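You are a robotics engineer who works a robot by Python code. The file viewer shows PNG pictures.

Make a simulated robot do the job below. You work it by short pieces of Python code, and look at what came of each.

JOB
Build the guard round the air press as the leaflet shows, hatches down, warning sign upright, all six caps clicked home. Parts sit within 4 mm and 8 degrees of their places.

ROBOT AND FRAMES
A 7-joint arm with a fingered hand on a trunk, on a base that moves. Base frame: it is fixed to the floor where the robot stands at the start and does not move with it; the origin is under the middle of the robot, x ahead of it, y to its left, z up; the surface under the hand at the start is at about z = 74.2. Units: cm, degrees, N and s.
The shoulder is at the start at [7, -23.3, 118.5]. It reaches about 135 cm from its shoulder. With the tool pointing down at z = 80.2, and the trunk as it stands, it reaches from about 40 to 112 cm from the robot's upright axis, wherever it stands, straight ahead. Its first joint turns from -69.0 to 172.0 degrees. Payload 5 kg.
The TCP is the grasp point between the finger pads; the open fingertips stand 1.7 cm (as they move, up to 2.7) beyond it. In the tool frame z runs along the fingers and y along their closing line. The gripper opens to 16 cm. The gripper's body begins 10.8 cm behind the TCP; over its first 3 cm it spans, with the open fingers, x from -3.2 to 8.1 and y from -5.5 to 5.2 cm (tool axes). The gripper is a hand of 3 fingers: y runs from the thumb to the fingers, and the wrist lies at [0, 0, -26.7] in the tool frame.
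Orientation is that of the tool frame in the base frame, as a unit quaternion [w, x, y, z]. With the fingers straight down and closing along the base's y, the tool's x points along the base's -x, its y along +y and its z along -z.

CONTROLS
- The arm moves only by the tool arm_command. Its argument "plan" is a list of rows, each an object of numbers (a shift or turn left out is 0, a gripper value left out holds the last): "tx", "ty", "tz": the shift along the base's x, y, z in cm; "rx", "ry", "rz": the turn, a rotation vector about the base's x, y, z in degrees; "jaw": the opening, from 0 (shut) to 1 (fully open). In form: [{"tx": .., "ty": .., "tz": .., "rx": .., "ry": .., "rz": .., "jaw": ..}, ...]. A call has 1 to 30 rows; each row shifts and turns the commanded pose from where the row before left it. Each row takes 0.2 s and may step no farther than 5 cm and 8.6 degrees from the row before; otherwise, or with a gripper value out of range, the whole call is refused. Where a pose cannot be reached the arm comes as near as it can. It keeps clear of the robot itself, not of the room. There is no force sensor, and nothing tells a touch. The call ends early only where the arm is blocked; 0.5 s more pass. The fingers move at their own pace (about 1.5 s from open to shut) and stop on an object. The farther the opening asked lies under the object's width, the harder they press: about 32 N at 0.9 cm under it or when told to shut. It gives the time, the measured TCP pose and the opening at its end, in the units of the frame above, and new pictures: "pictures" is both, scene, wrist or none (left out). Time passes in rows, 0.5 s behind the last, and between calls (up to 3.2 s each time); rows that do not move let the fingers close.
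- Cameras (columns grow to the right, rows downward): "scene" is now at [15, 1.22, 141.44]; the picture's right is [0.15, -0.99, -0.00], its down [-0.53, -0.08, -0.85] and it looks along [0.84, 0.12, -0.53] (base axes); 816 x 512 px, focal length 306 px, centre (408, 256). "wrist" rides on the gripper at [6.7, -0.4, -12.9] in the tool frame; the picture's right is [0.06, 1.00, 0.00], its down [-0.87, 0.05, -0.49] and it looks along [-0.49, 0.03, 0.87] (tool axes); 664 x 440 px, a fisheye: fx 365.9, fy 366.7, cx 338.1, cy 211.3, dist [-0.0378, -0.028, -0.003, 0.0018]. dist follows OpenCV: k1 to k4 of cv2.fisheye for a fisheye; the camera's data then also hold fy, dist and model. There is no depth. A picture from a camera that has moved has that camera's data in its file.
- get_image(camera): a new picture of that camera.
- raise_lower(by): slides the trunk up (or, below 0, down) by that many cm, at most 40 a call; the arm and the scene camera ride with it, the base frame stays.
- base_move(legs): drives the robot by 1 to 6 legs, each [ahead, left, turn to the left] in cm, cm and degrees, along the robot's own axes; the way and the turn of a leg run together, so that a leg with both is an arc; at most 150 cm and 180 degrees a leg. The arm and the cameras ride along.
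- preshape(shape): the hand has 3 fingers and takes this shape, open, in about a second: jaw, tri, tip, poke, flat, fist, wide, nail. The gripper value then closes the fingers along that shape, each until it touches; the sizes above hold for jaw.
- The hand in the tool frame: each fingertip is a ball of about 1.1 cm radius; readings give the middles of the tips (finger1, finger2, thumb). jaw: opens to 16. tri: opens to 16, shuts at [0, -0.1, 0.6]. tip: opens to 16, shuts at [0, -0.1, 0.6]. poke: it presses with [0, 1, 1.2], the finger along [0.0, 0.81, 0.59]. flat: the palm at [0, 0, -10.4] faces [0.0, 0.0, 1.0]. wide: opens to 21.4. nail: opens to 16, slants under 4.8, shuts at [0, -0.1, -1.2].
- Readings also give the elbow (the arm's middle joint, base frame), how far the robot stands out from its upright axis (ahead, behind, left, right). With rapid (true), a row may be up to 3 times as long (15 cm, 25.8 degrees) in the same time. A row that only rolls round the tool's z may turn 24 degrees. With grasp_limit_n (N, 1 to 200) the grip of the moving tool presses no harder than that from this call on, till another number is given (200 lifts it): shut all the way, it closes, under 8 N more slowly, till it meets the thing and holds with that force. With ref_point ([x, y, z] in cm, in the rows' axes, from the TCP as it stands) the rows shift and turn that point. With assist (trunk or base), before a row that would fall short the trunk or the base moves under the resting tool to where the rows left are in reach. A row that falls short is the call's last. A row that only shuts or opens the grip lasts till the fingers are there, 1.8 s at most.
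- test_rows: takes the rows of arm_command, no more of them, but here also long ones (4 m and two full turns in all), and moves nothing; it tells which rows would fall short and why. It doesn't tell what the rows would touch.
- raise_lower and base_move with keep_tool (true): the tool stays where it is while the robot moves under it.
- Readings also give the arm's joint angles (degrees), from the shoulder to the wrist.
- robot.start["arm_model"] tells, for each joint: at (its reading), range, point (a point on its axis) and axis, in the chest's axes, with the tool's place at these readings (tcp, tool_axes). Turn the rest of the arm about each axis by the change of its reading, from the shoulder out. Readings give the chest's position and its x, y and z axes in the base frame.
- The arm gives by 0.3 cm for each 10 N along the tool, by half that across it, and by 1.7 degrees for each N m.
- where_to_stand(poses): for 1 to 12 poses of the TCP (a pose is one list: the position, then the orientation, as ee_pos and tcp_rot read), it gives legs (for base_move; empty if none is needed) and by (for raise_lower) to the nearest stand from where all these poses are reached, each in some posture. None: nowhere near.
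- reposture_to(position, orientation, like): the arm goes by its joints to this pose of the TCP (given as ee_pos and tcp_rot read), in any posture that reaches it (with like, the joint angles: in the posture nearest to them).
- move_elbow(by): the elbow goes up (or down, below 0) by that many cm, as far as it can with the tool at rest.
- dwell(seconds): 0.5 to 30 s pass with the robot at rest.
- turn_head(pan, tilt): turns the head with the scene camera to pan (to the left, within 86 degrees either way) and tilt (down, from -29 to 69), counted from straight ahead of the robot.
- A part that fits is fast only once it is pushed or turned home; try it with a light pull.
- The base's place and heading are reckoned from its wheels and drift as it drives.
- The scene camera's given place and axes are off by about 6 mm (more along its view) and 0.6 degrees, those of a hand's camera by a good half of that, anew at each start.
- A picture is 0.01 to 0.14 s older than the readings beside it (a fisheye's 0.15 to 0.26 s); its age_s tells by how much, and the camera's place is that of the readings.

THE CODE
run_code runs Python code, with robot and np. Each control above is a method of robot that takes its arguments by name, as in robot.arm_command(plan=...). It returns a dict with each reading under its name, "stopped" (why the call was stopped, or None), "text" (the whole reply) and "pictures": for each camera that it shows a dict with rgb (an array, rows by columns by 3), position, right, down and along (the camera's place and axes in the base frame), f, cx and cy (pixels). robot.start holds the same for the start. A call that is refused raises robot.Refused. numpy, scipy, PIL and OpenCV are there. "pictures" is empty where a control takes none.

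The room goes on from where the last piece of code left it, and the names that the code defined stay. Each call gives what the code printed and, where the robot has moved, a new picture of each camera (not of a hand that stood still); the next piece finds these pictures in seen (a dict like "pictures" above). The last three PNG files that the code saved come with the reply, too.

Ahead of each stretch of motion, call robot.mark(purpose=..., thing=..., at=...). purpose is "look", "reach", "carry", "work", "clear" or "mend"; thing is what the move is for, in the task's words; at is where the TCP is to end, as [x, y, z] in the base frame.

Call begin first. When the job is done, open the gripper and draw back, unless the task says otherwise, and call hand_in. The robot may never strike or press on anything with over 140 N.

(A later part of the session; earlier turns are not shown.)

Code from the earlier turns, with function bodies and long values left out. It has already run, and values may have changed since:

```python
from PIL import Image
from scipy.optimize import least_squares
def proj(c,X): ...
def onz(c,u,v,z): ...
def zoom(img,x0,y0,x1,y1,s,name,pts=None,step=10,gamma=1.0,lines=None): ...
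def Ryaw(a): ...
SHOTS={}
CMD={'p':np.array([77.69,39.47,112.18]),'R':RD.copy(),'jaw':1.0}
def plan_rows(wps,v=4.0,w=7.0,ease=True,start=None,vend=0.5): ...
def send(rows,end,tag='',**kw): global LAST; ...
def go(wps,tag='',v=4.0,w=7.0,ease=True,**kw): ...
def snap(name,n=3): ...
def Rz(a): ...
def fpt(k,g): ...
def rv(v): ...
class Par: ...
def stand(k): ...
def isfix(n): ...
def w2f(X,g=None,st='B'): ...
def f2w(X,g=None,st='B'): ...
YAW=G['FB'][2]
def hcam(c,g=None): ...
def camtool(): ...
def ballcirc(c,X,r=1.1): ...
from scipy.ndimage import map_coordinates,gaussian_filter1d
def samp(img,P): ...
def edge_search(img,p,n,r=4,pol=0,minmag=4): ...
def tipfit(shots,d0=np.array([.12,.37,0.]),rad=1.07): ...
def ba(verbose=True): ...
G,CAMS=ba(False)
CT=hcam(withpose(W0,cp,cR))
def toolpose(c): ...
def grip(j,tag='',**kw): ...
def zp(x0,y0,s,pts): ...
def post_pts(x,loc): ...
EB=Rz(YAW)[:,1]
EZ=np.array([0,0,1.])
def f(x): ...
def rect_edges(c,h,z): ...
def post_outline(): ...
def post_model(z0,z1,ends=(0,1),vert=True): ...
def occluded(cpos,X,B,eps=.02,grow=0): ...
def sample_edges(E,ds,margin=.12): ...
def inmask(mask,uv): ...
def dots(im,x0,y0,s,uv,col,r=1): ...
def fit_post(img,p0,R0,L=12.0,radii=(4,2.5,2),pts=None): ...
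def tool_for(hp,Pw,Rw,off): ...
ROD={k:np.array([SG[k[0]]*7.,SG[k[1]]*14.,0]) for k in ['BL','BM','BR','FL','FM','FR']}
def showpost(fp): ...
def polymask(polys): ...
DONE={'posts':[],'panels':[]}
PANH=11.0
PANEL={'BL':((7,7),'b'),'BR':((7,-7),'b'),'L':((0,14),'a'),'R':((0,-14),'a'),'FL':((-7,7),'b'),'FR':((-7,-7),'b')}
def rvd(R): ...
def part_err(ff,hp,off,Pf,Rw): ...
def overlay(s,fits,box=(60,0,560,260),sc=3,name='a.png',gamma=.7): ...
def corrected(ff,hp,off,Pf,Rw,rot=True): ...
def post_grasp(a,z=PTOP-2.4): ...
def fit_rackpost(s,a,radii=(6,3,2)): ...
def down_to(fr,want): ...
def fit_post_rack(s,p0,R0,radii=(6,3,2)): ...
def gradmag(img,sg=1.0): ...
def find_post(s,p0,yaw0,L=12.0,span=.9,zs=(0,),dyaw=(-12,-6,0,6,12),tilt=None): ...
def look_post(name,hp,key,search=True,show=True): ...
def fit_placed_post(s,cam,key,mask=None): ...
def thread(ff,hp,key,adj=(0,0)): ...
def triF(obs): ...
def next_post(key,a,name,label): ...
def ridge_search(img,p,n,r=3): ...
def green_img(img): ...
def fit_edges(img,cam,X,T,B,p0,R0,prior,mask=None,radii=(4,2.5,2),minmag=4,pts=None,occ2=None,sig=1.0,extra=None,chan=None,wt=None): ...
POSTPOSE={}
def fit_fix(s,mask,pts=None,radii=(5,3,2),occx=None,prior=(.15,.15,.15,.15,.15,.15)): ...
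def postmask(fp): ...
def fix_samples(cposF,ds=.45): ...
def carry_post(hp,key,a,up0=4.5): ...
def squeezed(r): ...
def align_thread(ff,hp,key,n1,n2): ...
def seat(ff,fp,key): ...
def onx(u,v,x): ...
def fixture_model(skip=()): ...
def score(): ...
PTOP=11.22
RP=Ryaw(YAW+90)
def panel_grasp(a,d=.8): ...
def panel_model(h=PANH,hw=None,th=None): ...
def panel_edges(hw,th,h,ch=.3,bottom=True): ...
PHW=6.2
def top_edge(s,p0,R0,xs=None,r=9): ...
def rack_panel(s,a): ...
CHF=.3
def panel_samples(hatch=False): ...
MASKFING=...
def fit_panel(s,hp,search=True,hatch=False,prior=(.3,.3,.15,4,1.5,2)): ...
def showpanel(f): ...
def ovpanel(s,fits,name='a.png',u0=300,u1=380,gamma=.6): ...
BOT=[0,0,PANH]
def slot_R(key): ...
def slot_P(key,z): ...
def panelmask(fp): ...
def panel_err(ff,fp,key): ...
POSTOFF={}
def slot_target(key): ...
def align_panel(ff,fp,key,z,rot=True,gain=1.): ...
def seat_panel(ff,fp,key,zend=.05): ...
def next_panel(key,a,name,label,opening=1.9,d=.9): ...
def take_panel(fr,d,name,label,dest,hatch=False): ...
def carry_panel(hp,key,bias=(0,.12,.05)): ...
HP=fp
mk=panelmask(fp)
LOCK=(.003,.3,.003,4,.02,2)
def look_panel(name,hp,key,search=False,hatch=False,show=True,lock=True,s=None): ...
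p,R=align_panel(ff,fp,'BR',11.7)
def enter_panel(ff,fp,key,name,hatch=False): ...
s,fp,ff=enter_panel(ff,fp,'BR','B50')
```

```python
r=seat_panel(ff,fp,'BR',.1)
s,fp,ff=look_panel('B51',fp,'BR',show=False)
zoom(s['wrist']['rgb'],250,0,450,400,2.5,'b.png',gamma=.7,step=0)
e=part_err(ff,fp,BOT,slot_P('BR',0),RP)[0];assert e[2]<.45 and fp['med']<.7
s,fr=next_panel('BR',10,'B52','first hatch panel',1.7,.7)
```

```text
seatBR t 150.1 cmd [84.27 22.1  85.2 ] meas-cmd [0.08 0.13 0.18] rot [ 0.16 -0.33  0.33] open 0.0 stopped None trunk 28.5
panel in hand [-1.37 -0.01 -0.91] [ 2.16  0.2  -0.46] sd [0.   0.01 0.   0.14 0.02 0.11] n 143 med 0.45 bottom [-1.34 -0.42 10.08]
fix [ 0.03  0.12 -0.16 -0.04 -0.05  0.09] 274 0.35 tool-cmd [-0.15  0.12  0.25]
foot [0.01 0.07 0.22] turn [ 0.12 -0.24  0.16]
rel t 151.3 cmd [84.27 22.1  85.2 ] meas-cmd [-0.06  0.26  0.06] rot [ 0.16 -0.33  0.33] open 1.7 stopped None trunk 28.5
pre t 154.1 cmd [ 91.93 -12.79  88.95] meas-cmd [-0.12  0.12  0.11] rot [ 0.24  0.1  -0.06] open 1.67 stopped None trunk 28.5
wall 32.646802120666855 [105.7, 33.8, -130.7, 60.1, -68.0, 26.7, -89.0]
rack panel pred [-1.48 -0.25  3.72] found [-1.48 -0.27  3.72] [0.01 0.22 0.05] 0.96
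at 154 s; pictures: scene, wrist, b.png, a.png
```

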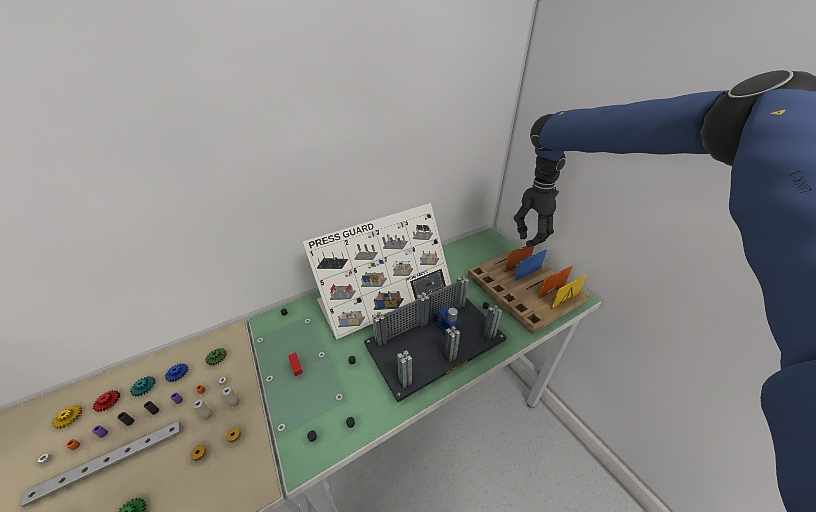

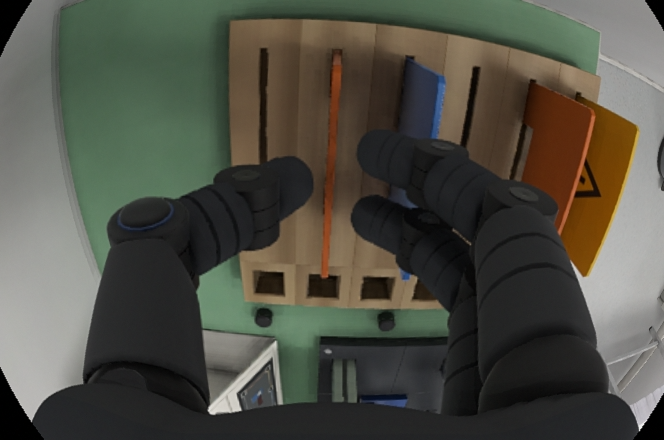

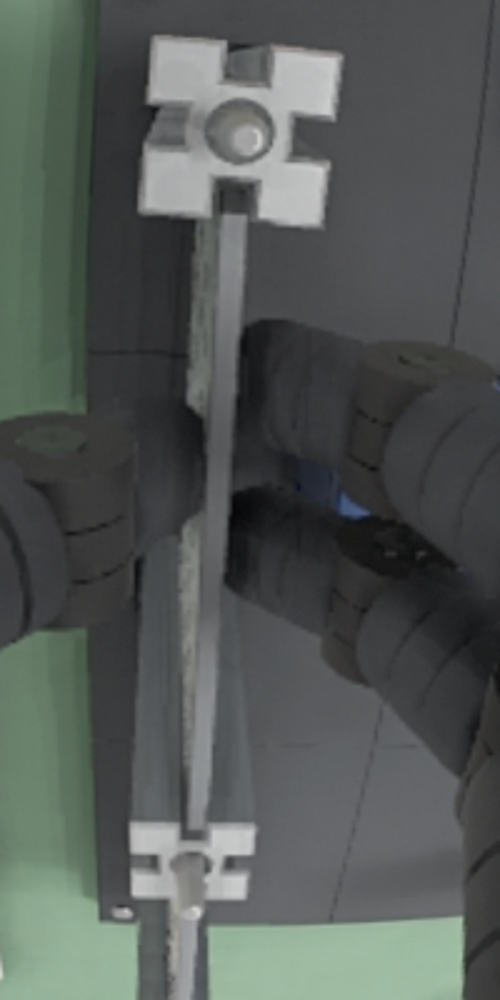

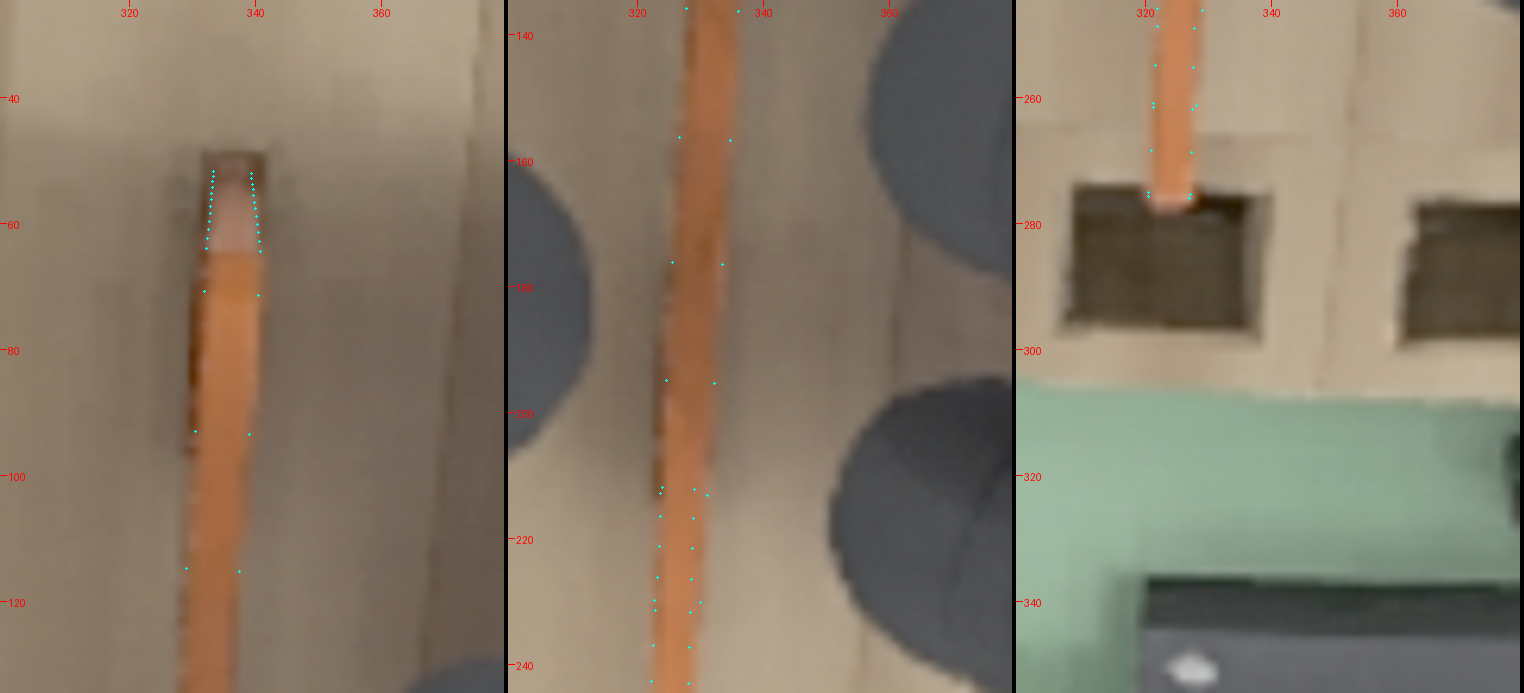

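```python
s,fp=take_panel(fr,.65,'B53','first hatch panel to the left slots','L',hatch=True)
zoom(s['scene']['rgb'],470,190,570,300,7,'b.png',gamma=.8)
```

```text
down t 155.4 cmd [ 92.17 -12.78  84.58] meas-cmd [-0.02  0.03  0.  ] rot [ 0.09 -0.08 -0.06] open 1.67 stopped None trunk 28.5
grip t 157.1 cmd [ 92.17 -12.78  84.58] meas-cmd [-0.04  0.03 -0.01] rot [ 0.08  0.09 -0.06] open 0.0 stopped None trunk 28.5
[[1.54, 0.99, 0.68], [-1.57, 1.01, 0.6], [-0.07, -1.08, 0.5]]
lift t 158.5 cmd [91.76 -9.81 92.58] meas-cmd [ 0.13  0.15 -0.19] rot [-0.09  0.08 -0.06] open 0.0 stopped None trunk 28.5
panel in hand [-1.49 -0.08 -0.7 ] [-1.22 -2.06 -0.88] sd [0.03 0.01 0.04 0.19 0.28 0.14] n 106 med 0.28 bottom [-1.88  0.16 10.29]
at 159 s; pictures: scene, wrist, a.png, b.png
```

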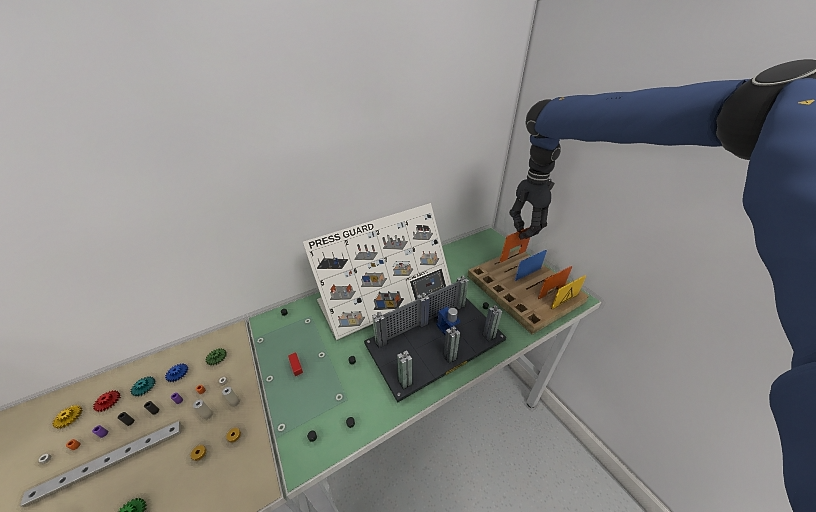

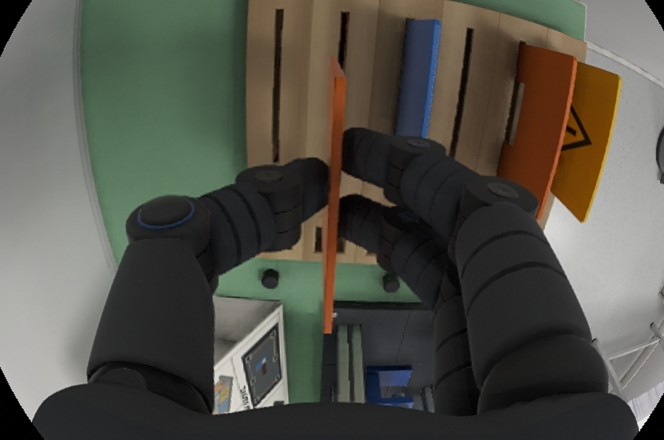

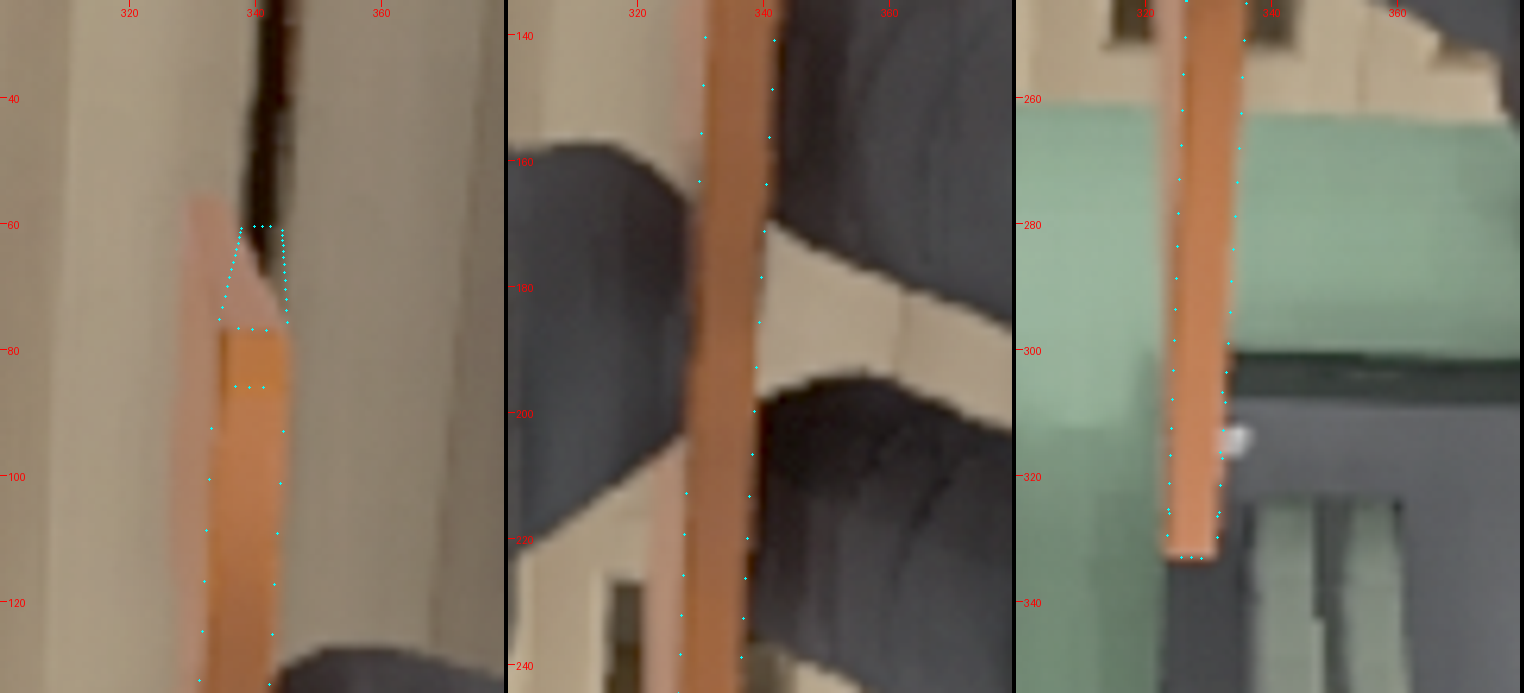

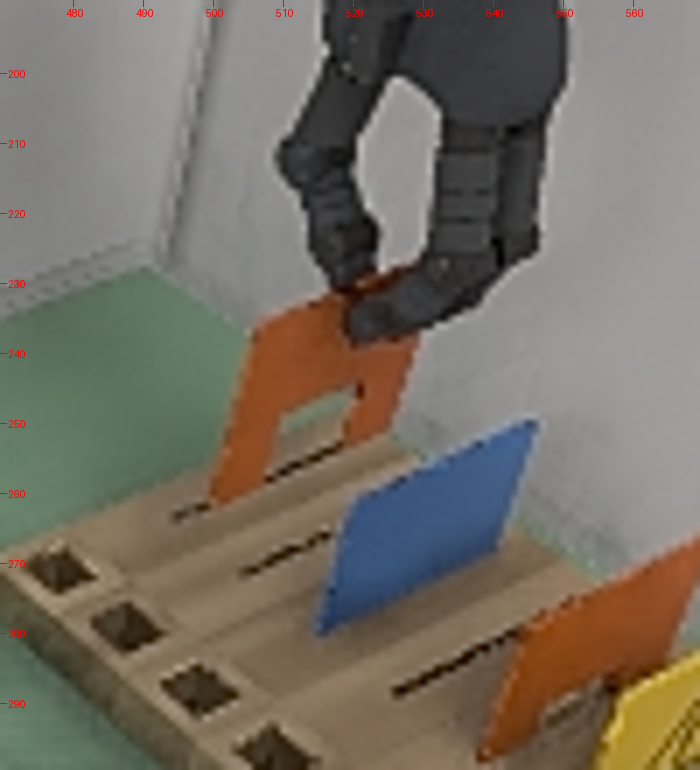

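```python
def refit_panel(s,fp,end,hatch=False,prior=(.3,.3,.15,4,1.5,2)):
    X,T,B,W=panel_samples(hatch);p=fp['p'];yaw=rvd(fp['R'])[2]
    r=least_squares(lambda x:proj(CT,p+rv([x[0],x[1],yaw])@np.array([PHW,0,PANH-CHF]))[0]-end,[2,0]).x
    return fit_edges(s['wrist']['rgb'],CT,X,T,B,p,rv([r[0],r[1],yaw]),prior,MASKFING,(3,2,2),2,wt=W,pts=[(np.array([PHW,0,PANH-CHF]),np.array(end))])
fp=refit_panel(s,fp,(332.7,55.5),True);showpanel(fp);ovpanel(s,[fp])
HP=fp
tp,tR=tool_for(HP,f2w(slot_P('L',13.6)),slot_R('L'),BOT);print(tp)
```

```text
panel in hand [-1.46 -0.08 -0.87] [ 1.83 -0.49 -0.79] sd [0.03 0.01 0.03 0.11 0.21 0.11] n 132 med 0.31 bottom [-1.56 -0.43 10.13]
[72.77 43.34 98.9 ]
at 159 s; pictures: a.png
```

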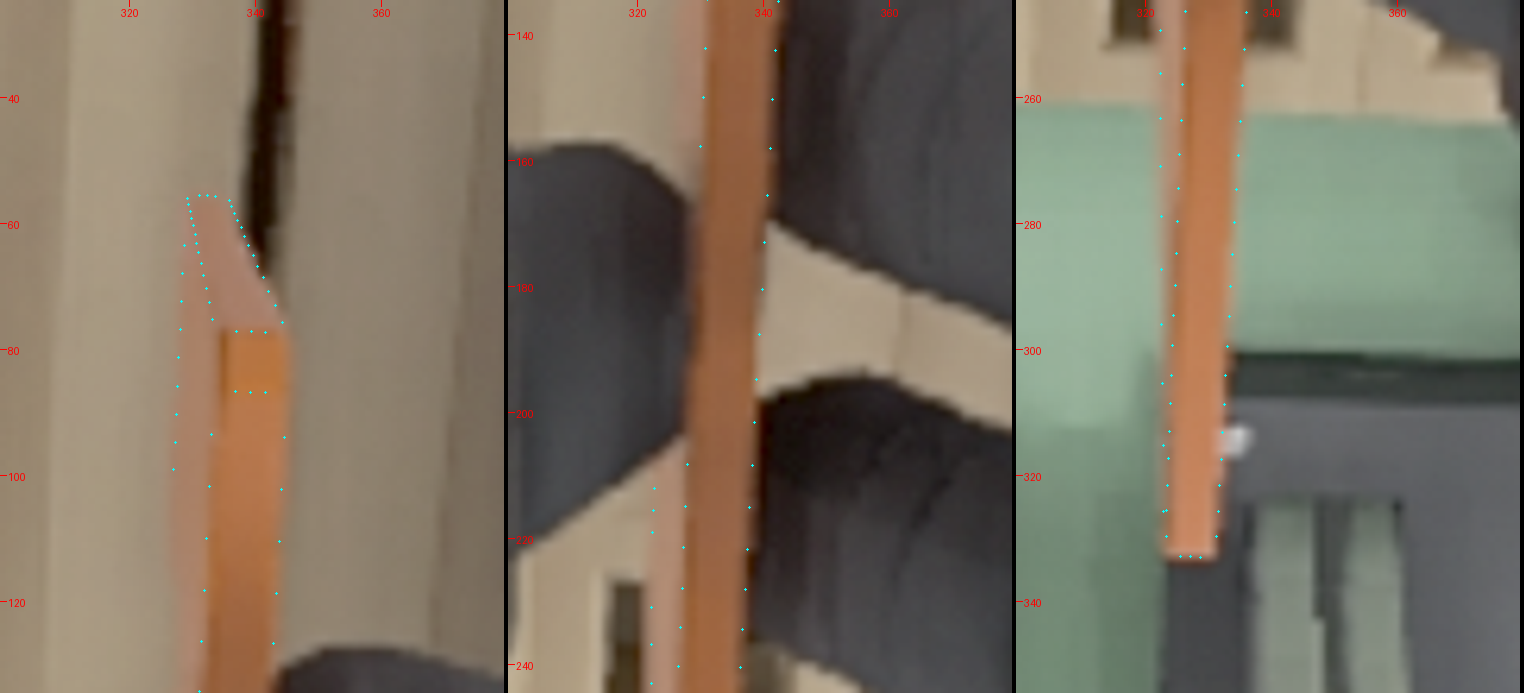

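```python
r=carry_panel(HP,'L',(0,.15,.05));print(r['joint angles'])
s,fp,ff=look_panel('B54',HP,'L',hatch=True);overlay(s,[ff,fp],(40,0,560,400),2.4,'b.png')
mk=panelmask(fp)
for k in ('FL',): f1=fit_placed_post(s,ff['cam'],k,mk)
```

```text
overL t 163.0 cmd [72.77 43.19 98.85] meas-cmd [ 0.13  0.15 -0.08] rot [-0.07 -0.16  0.14] open 0.0 stopped None trunk 28.5
[114.8, 23.1, -109.4, 120.7, -69.1, 15.5, 71.4]
panel in hand [-1.46 -0.07 -0.87] [ 3.11 -0.48 -0.69] sd [0.   0.01 0.   0.13 0.02 0.1 ] n 134 med 0.33 bottom [-1.56 -0.66 10.12]
fix [ 0.07  0.08 -0.06 -0.   -0.14  0.08] 357 0.3 tool-cmd [0.13 0.13 0.03]
foot [ 0.15 -0.28 13.59] turn [-1.34 -0.13 -0.23]
FL top [-0.02  0.05 11.19] turn [-0.02  0.06 -1.98] sd [0.02 0.02 0.24] 59 0.15
at 163 s; pictures: scene, wrist, a.png, b.png
```

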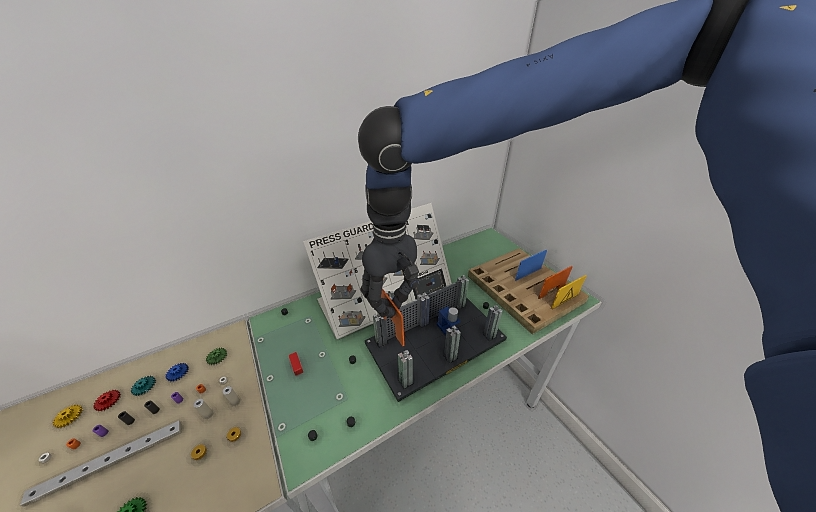

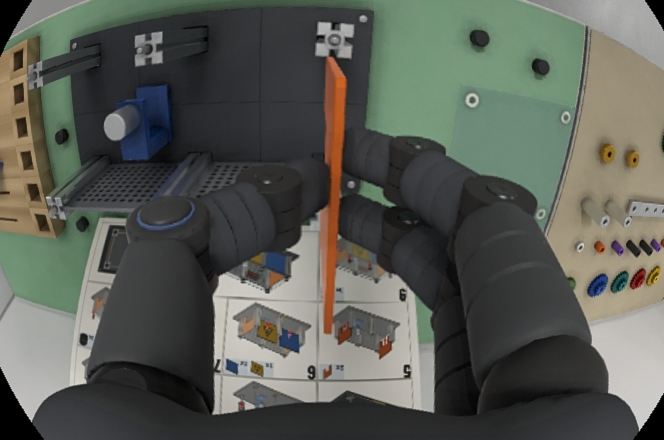

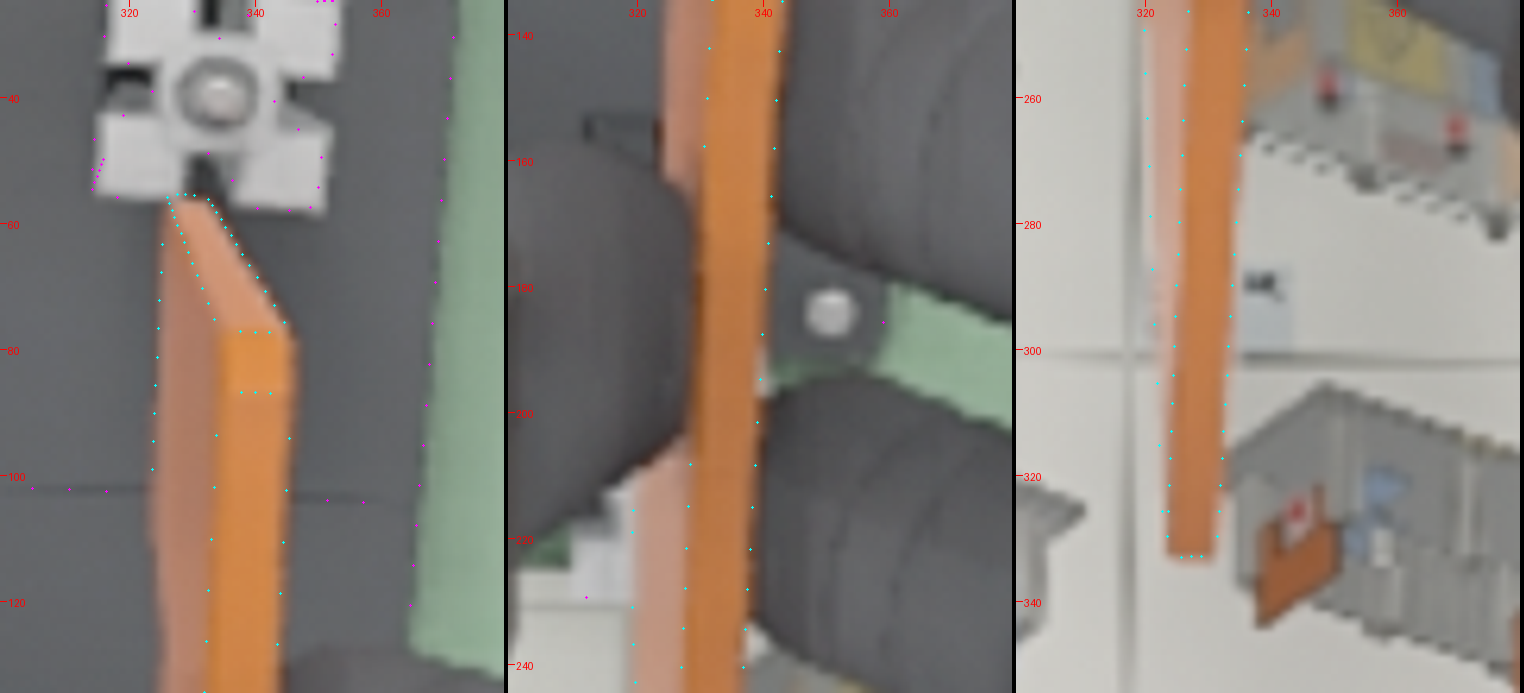

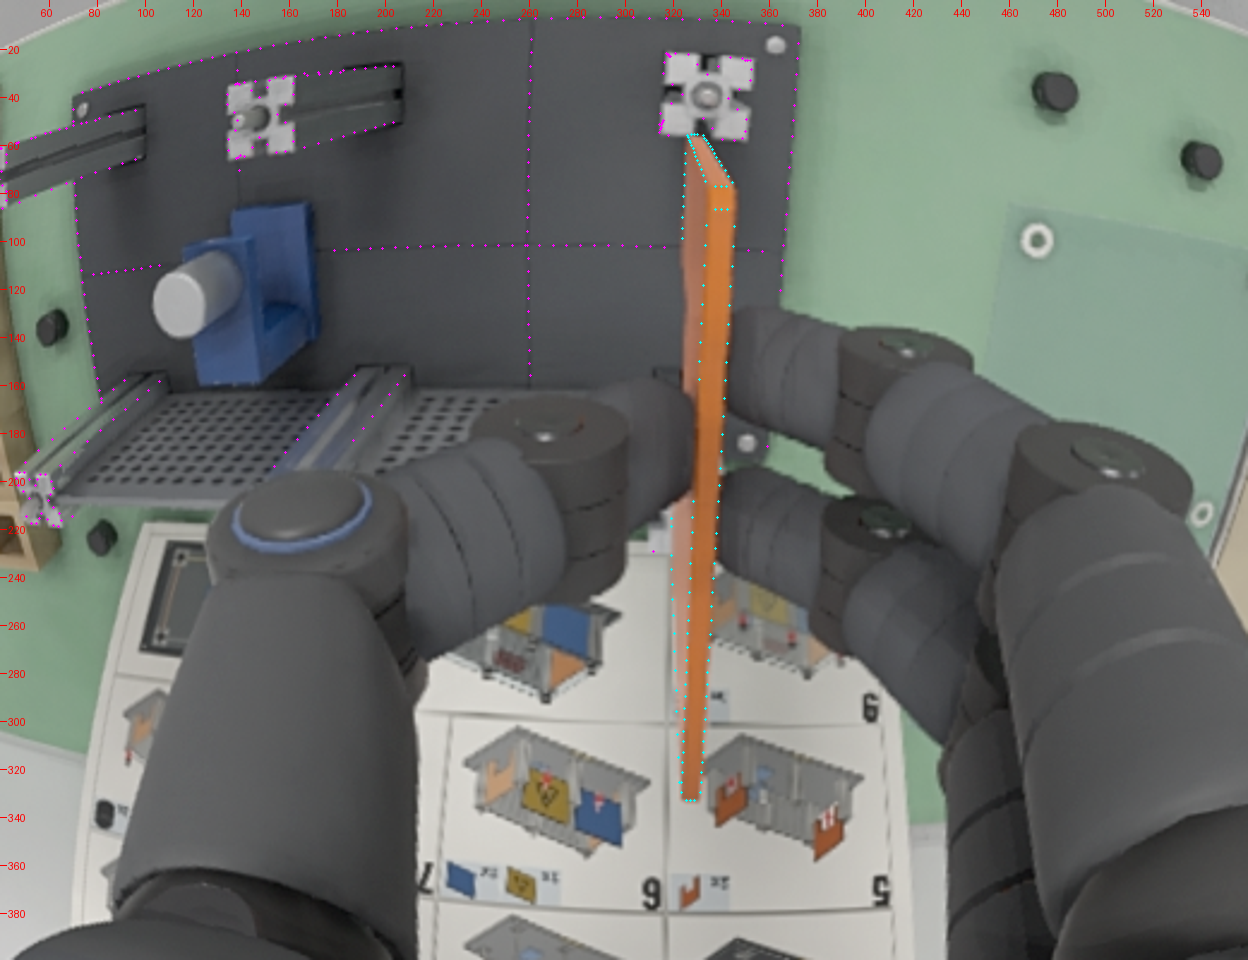

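```python
POSTOFF['FL']=np.array([0,.04,0])
p,R=align_panel(ff,fp,'L',11.7,gain=.9)
r=go([(p+1.2*EZ,R,None),(p,None,None)],'alignL',v=.8,ease=False)
s,fp,ff=look_panel('B55',fp,'L',hatch=True)
```

```text
alignL t 164.0 cmd [72.65 43.23 96.97] meas-cmd [ 0.05  0.13 -0.05] rot [ 0.21 -0.15  0.21] open 0.0 stopped None trunk 28.5
panel in hand [-1.46 -0.06 -0.87] [ 3.18 -0.49 -0.76] sd [0.   0.01 0.   0.13 0.02 0.1 ] n 134 med 0.35 bottom [-1.56 -0.67 10.11]
fix [-0.05  0.   -0.21 -0.04 -0.04  0.03] 359 0.29 tool-cmd [0.06 0.24 0.13]
foot [-0.04  0.16 11.79] turn [ 0.21 -0.01  0.1 ]
at 164 s; pictures: scene, wrist, a.png
```

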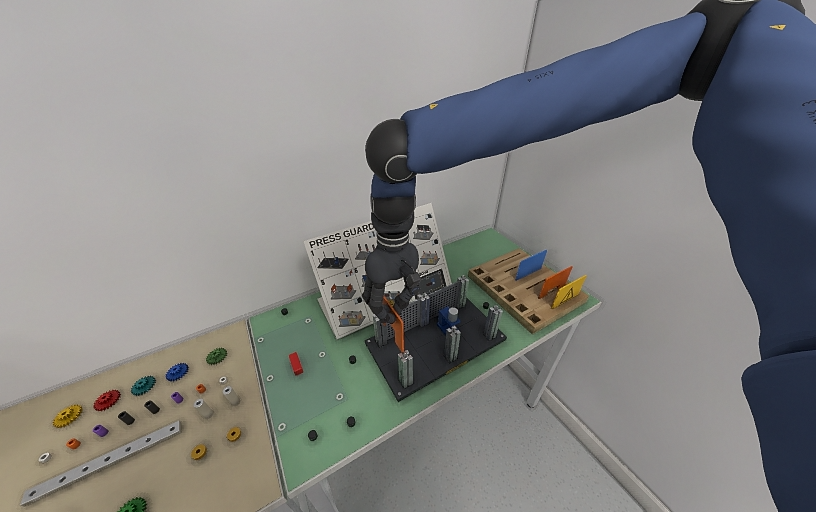

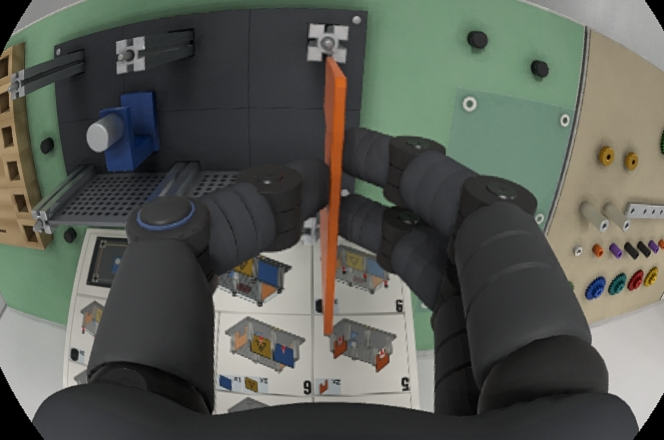

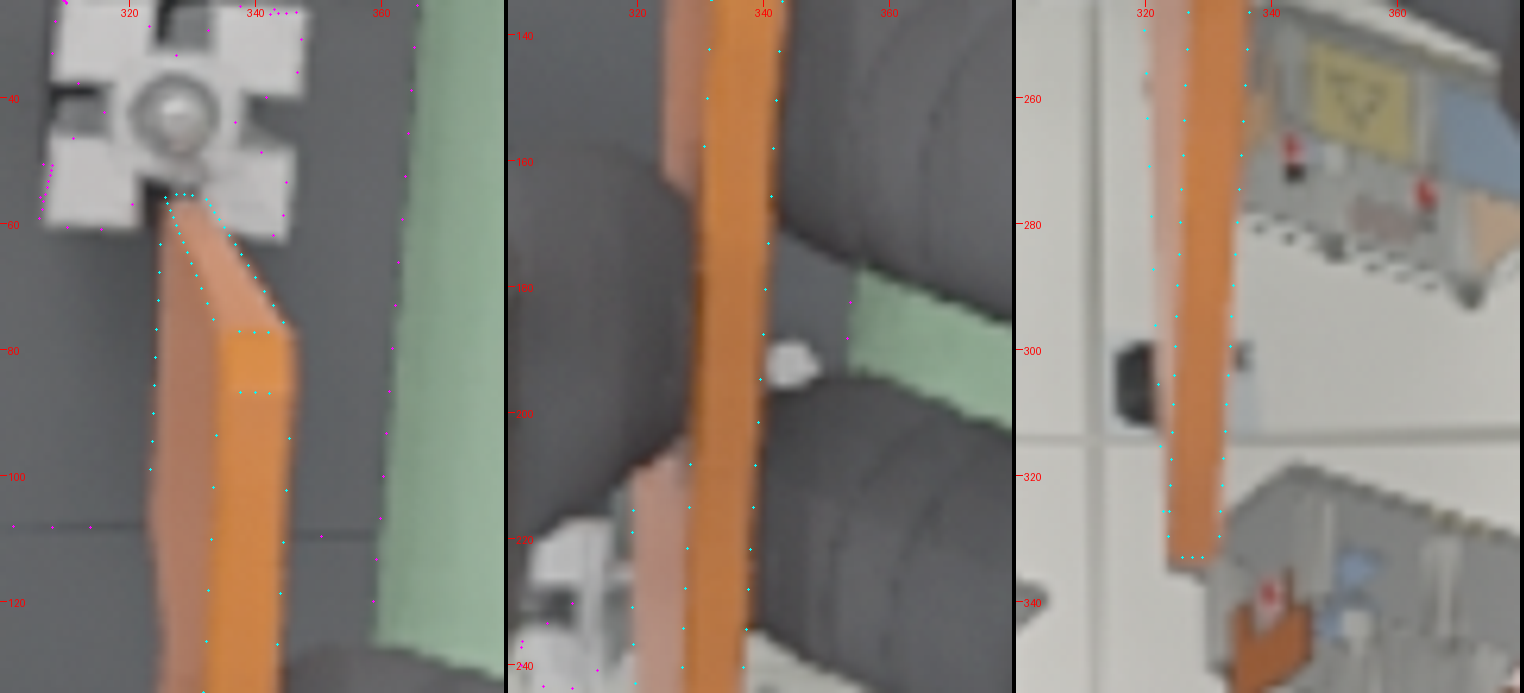

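```python
def fine_enter(ff,fp,key,n1,n2,hatch=False):
    ax=1 if PANEL[key][1]=='a' else 0
    c,Rw=slot_target(key);e=part_err(ff,fp,BOT,c,Rw)[0]
    if abs(e[ax])>.09:
        p,R=align_panel(ff,fp,key,11.55,rot=False,gain=.9)
        go([(p,None,None)],'fine'+key,v=.45,ease=False)
        s,fp,ff=look_panel(n1,fp,key,hatch=hatch,show=False);ovpanel(s,[fp,ff],'b.png')
        e=part_err(ff,fp,BOT,c,Rw)[0];assert abs(e[ax])<.12,e
    p,R=align_panel(ff,fp,key,11.45,rot=False,gain=.7)
    go([(p,None,None),(p-1.9*EZ,None,None)],'enter'+key,v=.45,ease=False)
    return look_panel(n2,fp,key,hatch=hatch)
s,fp,ff=fine_enter(ff,fp,'L','B56','B57',True)
```

```text
fineL t 164.6 cmd [72.7  43.09 96.72] meas-cmd [0.08 0.13 0.07] rot [ 0.21 -0.15  0.21] open 0.0 stopped None trunk 28.5
panel in hand [-1.46 -0.06 -0.87] [ 3.06 -0.49 -0.74] sd [0.   0.01 0.   0.14 0.02 0.1 ] n 134 med 0.29 bottom [-1.56 -0.65 10.12]
fix [-0.04  0.02 -0.14 -0.1  -0.05  0.08] 356 0.3 tool-cmd [0.06 0.22 0.17]
foot [-0.01  0.   11.6 ] turn [0.27 0.01 0.04]
enterL t 165.9 cmd [72.71 43.09 94.68] meas-cmd [0.02 0.11 0.1 ] rot [ 0.21 -0.15  0.21] open 0.0 stopped None trunk 28.5
panel in hand [-1.46  0.04 -0.87] [ 4.18 -0.49 -0.95] sd [0.   0.01 0.   0.19 0.02 0.12] n 117 med 0.43 bottom [-1.56 -0.77 10.1 ]
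fix [ 0.04 -0.07 -0.31 -0.07 -0.09 -0.05] 357 0.34 tool-cmd [-0.07  0.21  0.45]
foot [-0.13 -0.11  9.84] turn [-0.88  0.02  0.26]
at 166 s; pictures: scene, wrist, b.png, a.png
```

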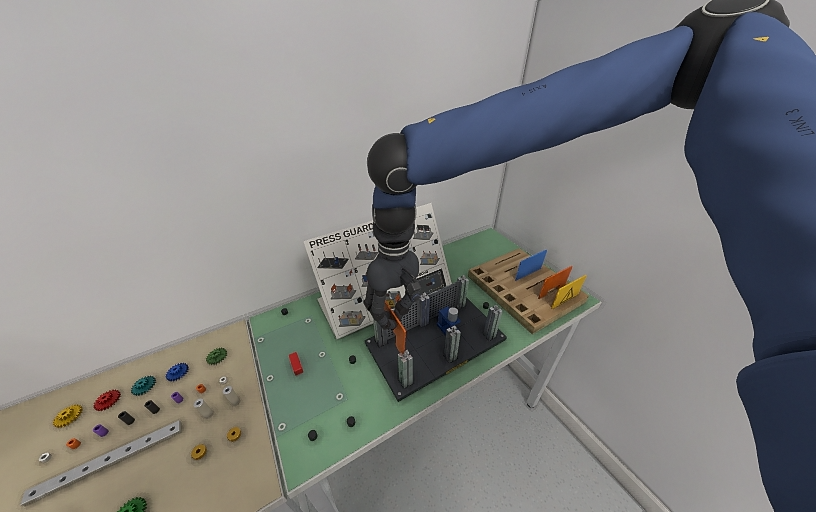

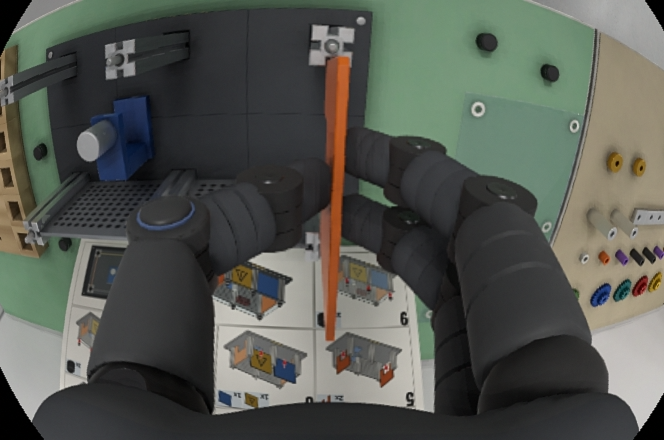

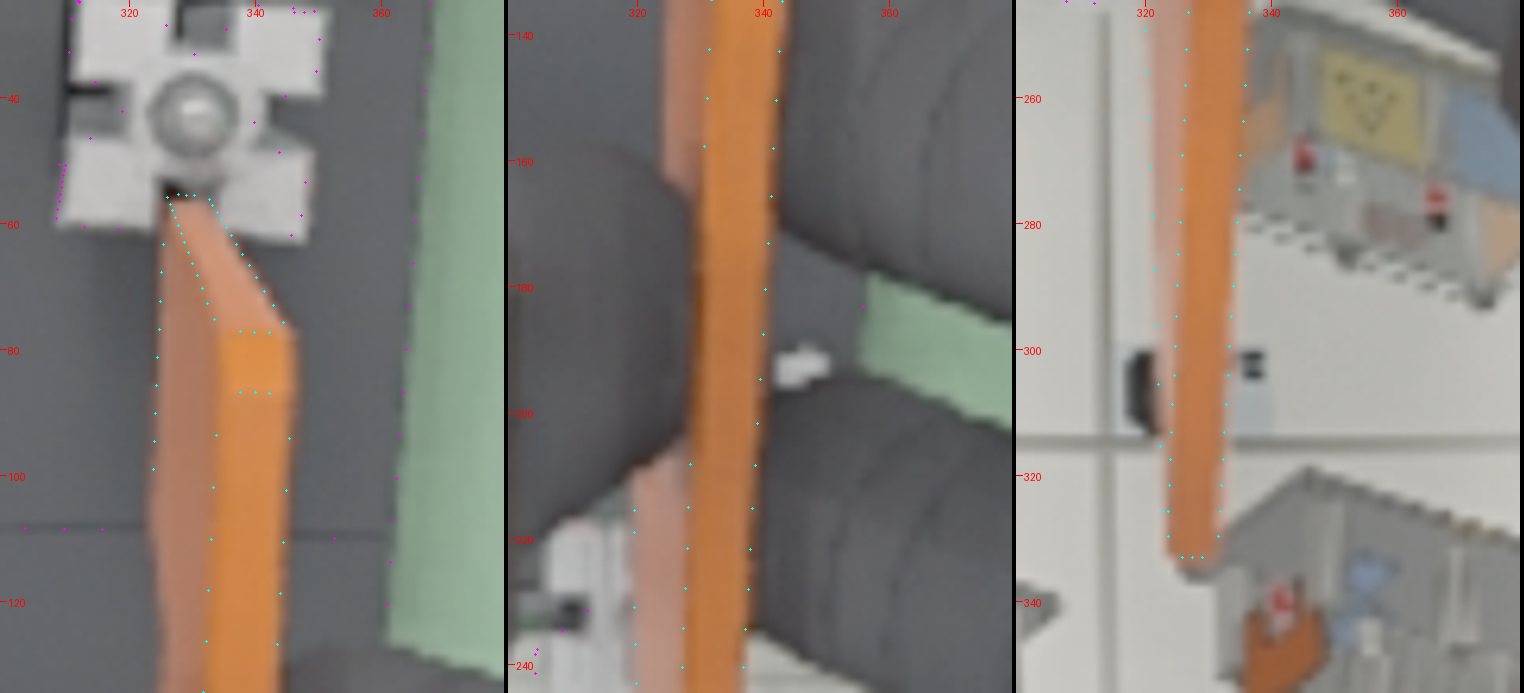

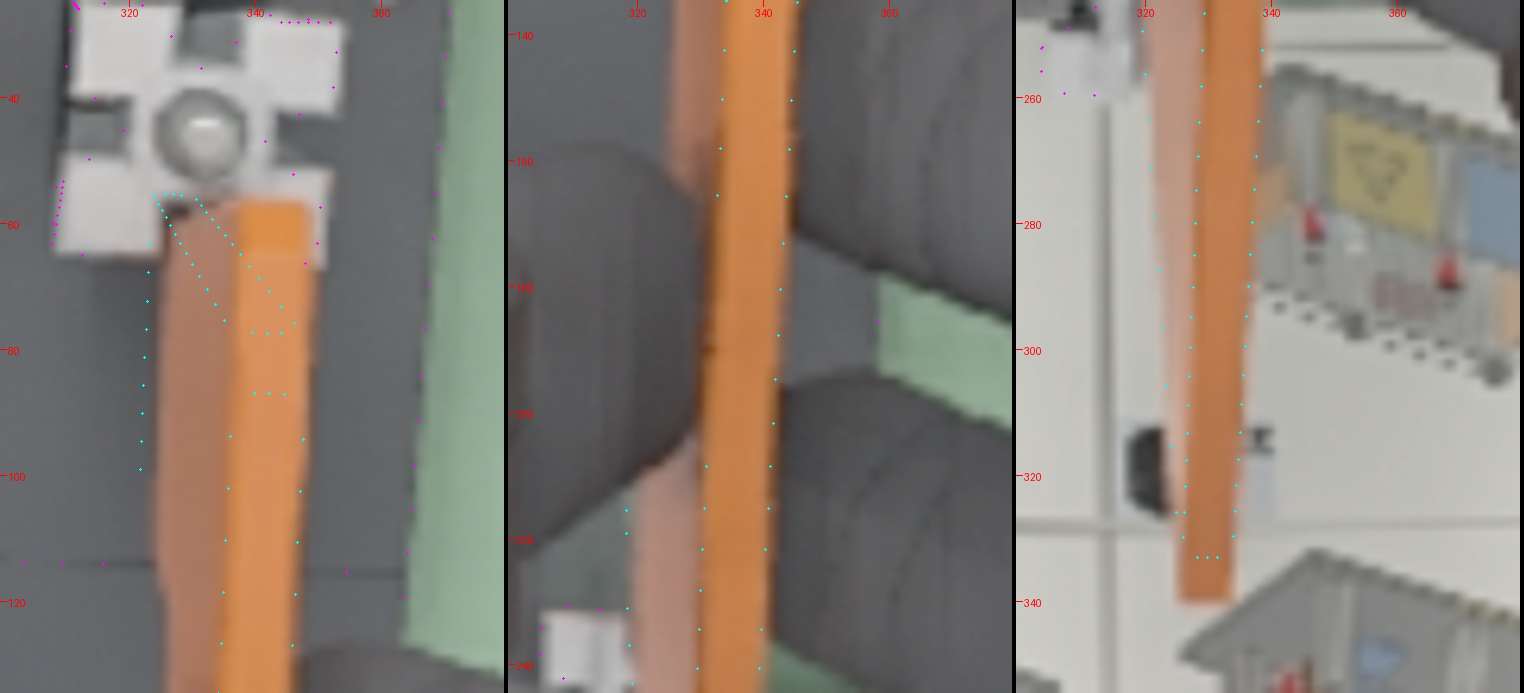

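```python
s57=s
def init_from_ends(vn,vf,end,y=0.0,yaw=-.8,rx=3):
    def f(x):
        R=rv([x[3],x[2],yaw]);p=np.array([x[0],y,x[1]]);uv=proj(CT,p+np.array([[PHW,0,CHF],[-PHW+CHF,0,0],[PHW,0,PANH-CHF]])@R.T)
        return [uv[0,1]-vn,uv[1,1]-vf,uv[2,1]-end[1],uv[2,0]-end[0]]
    x=least_squares(f,[-1.4,-.9,0,rx]).x;return dict(p=np.array([x[0],y,x[1]]),R=rv([x[3],x[2],yaw]))
h=init_from_ends(56.5,340,(329.5,59),.04);print(h['p'],rvd(h['R']))
f57=fit_panel(s57,h,False,True,LOCK);showpanel(f57)
ff57=fit_fix(s57,panelmask(f57));print(panel_err(ff57,f57,'L'))
for k,key in [('B45','BL'),('B50','BL'),('B49','BL'),('B51','BL')]:
    sv=list(DONE['panels']);ss=SHOTS[k];fq=fit_panel(ss,dict(p=np.array([-1.5,0,-1.]),R=rv([2.3,0,0])),False,False,LOCK);mk=panelmask(fq)
    fx=fit_fix(ss,mk);fit_placed_post(ss,fx['cam'],key,mk)
ims=[]
for k in ('B54','B55','B56','B57'):
    ss=SHOTS[k];fx=fit_fix(ss,panelmask(fp));im=zoom(ss['wrist']['rgb'],295,200,340,270,8.4,None,gamma=.8)
    e,b_=post_model(0,PTOP,ends=(1,),vert=False);X,T=sample_edges(e,.2,.05);dots(im,295,200,8.4,proj(fx['cam'],f2w(X@Rz(POSTPOSE['BL']).T+ROD['BL'])),(255,0,255));ims.append(im)
o=Image.new('RGB',(sum(i.width+4 for i in ims),ims[0].height))
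for i,im in enumerate(ims): o.paste(im,(i*(im.width+4),0))
o.save('a.png')
zoom(s57['scene']['rgb'],360,280,440,380,9,'b.png',gamma=.7)
```

```text
[-0.64  0.04 -1.51] [ 3.32 -5.9  -0.8 ]
panel in hand [-0.64  0.01 -1.52] [ 3.23 -5.9  -0.65] sd [0.   0.01 0.   0.15 0.02 0.11] n 119 med 0.33 bottom [-1.77 -0.6   9.41]
[array([0.11, 0.04, 9.96]), array([ 0.06,  0.04, 11.12])]
BL top [-0.02  0.01 11.26] turn [ 0.3  -0.44 -0.97] sd [0.02 0.08 0.07] 91 0.38
BL top [ 0.01 -0.   11.26] turn [ 0.1  -0.13 -1.14] sd [0.02 0.1  0.08] 93 0.2
BL top [ 0.02  0.   11.25] turn [ 0.13 -0.08 -1.35] sd [0.03 0.1  0.09] 83 0.27
BL top [ 0.02 -0.   11.22] turn [-0.03  0.05  0.65] sd [0.07 0.1  0.5 ] 22 0.23
at 166 s; pictures: a.png, b.png
```

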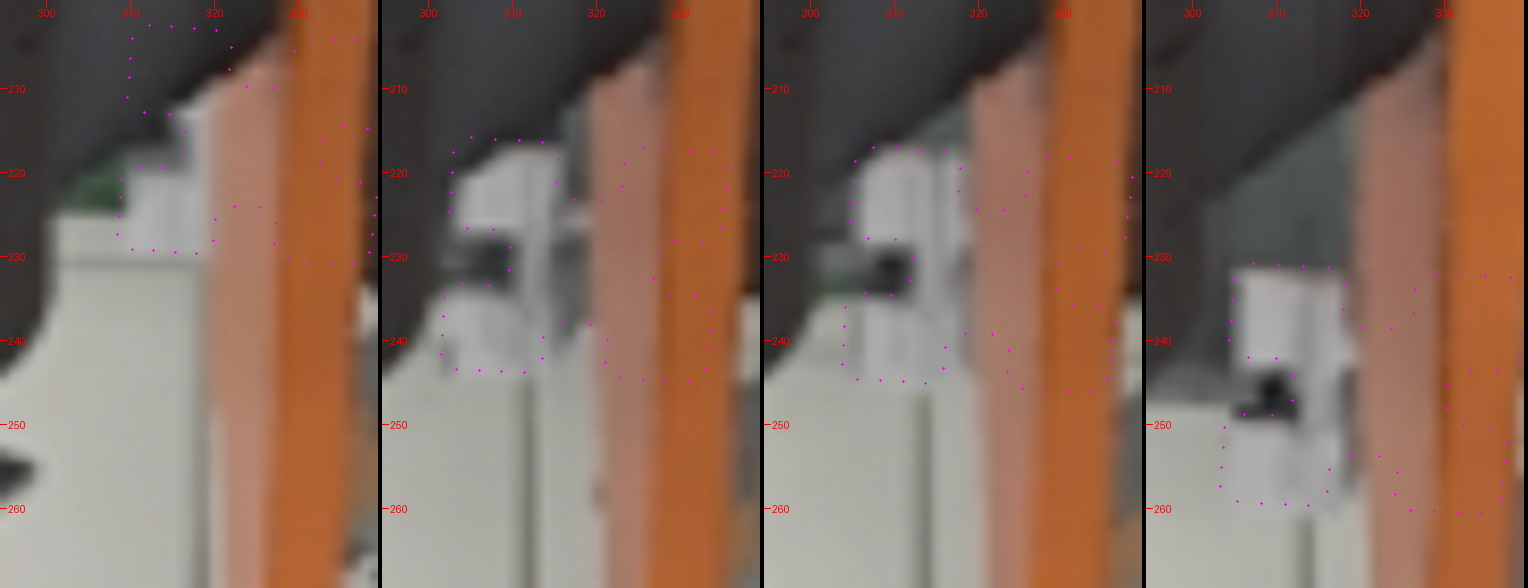

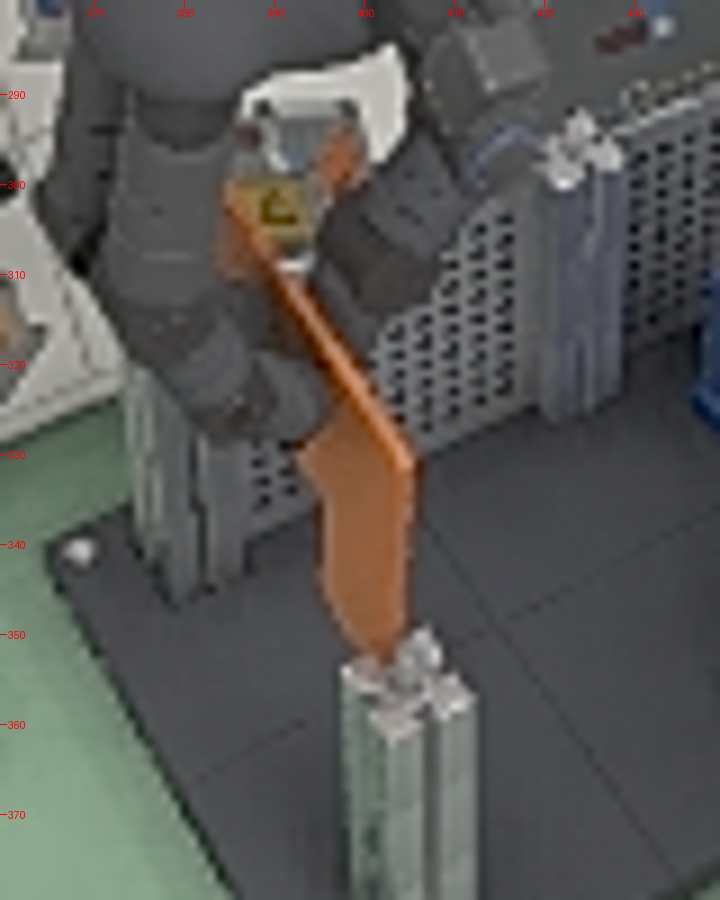

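```python
def prof(img,P0,P1,w=2):
    P0=np.array(P0,float);P1=np.array(P1,float);n=int(np.linalg.norm(P1-P0)*4);L=np.linspace(P0,P1,n)
    return L,np.mean([samp(img,L+[k,0]) for k in np.linspace(-w,w,5)],0).mean(1)
ims=[]
for k,un,uf in [('B45',347,326),('B51',343,328)]:
    ss=SHOTS[k];fq=fit_panel(ss,dict(p=np.array([-1.5,0,-1.]),R=rv([2.3,0,0])),False,False,LOCK);fx=fit_fix(ss,panelmask(fq));c=fx['cam']
    for (u,v0,v1) in [(un,62,105),(uf,318,352)]:
        L,I=prof(ss['wrist']['rgb'],(u,v0),(u,v1),1.5);d=gaussian_filter1d(I,2.5,order=1)*4
        pk=[i for i in range(1,len(d)-1) if abs(d[i])>4 and abs(d[i])>=abs(d[i-1]) and abs(d[i])>abs(d[i+1])]
        print(k,[(round(L[i,1],1),round(d[i]),'b@11.22 %.2f'%w2f(onz(c,*L[i],G['z']+11.22))[1],'@11.0 %.2f'%w2f(onz(c,*L[i],G['z']+11.0))[1]) for i in pk])
        ims.append(zoom(ss['wrist']['rgb'],u-17,v0-8,u+17,v0+47,11,None,gamma=.8,step=5))
o=Image.new('RGB',(sum(i.width+4 for i in ims),ims[0].height))
for i,im in enumerate(ims): o.paste(im,(i*(im.width+4),0))
o.save('a.png')
```

```text
B45 [(np.float64(69.5), -17, 'b@11.22 0.35', '@11.0 0.37'), (np.float64(74.1), 40, 'b@11.22 0.50', '@11.0 0.53'), (np.float64(78.6), -31, 'b@11.22 0.66', '@11.0 0.69'), (np.float64(80.6), -29, 'b@11.22 0.72', '@11.0 0.76'), (np.float64(91.9), 20, 'b@11.22 1.11', '@11.0 1.15')]
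B45 [(np.float64(338.7), -23, 'b@11.22 12.88', '@11.0 13.13'), (np.float64(344.2), 45, 'b@11.22 13.32', '@11.0 13.58'), (np.float64(348.5), -38, 'b@11.22 13.67', '@11.0 13.94'), (np.float64(351.0), 6, 'b@11.22 13.88', '@11.0 14.15')]
B51 [(np.float64(65.5), 31, 'b@11.22 -13.54', '@11.0 -13.51'), (np.float64(70.0), -40, 'b@11.22 -13.38', '@11.0 -13.35'), (np.float64(85.4), 28, 'b@11.22 -12.84', '@11.0 -12.80')]
B51 [(np.float64(331.3), -22, 'b@11.22 -1.04', '@11.0 -0.79'), (np.float64(335.9), 34, 'b@11.22 -0.68', '@11.0 -0.43'), (np.float64(340.2), -35, 'b@11.22 -0.34', '@11.0 -0.07'), (np.float64(342.7), 9, 'b@11.22 -0.13', '@11.0 0.14')]
at 166 s; pictures: a.png
```

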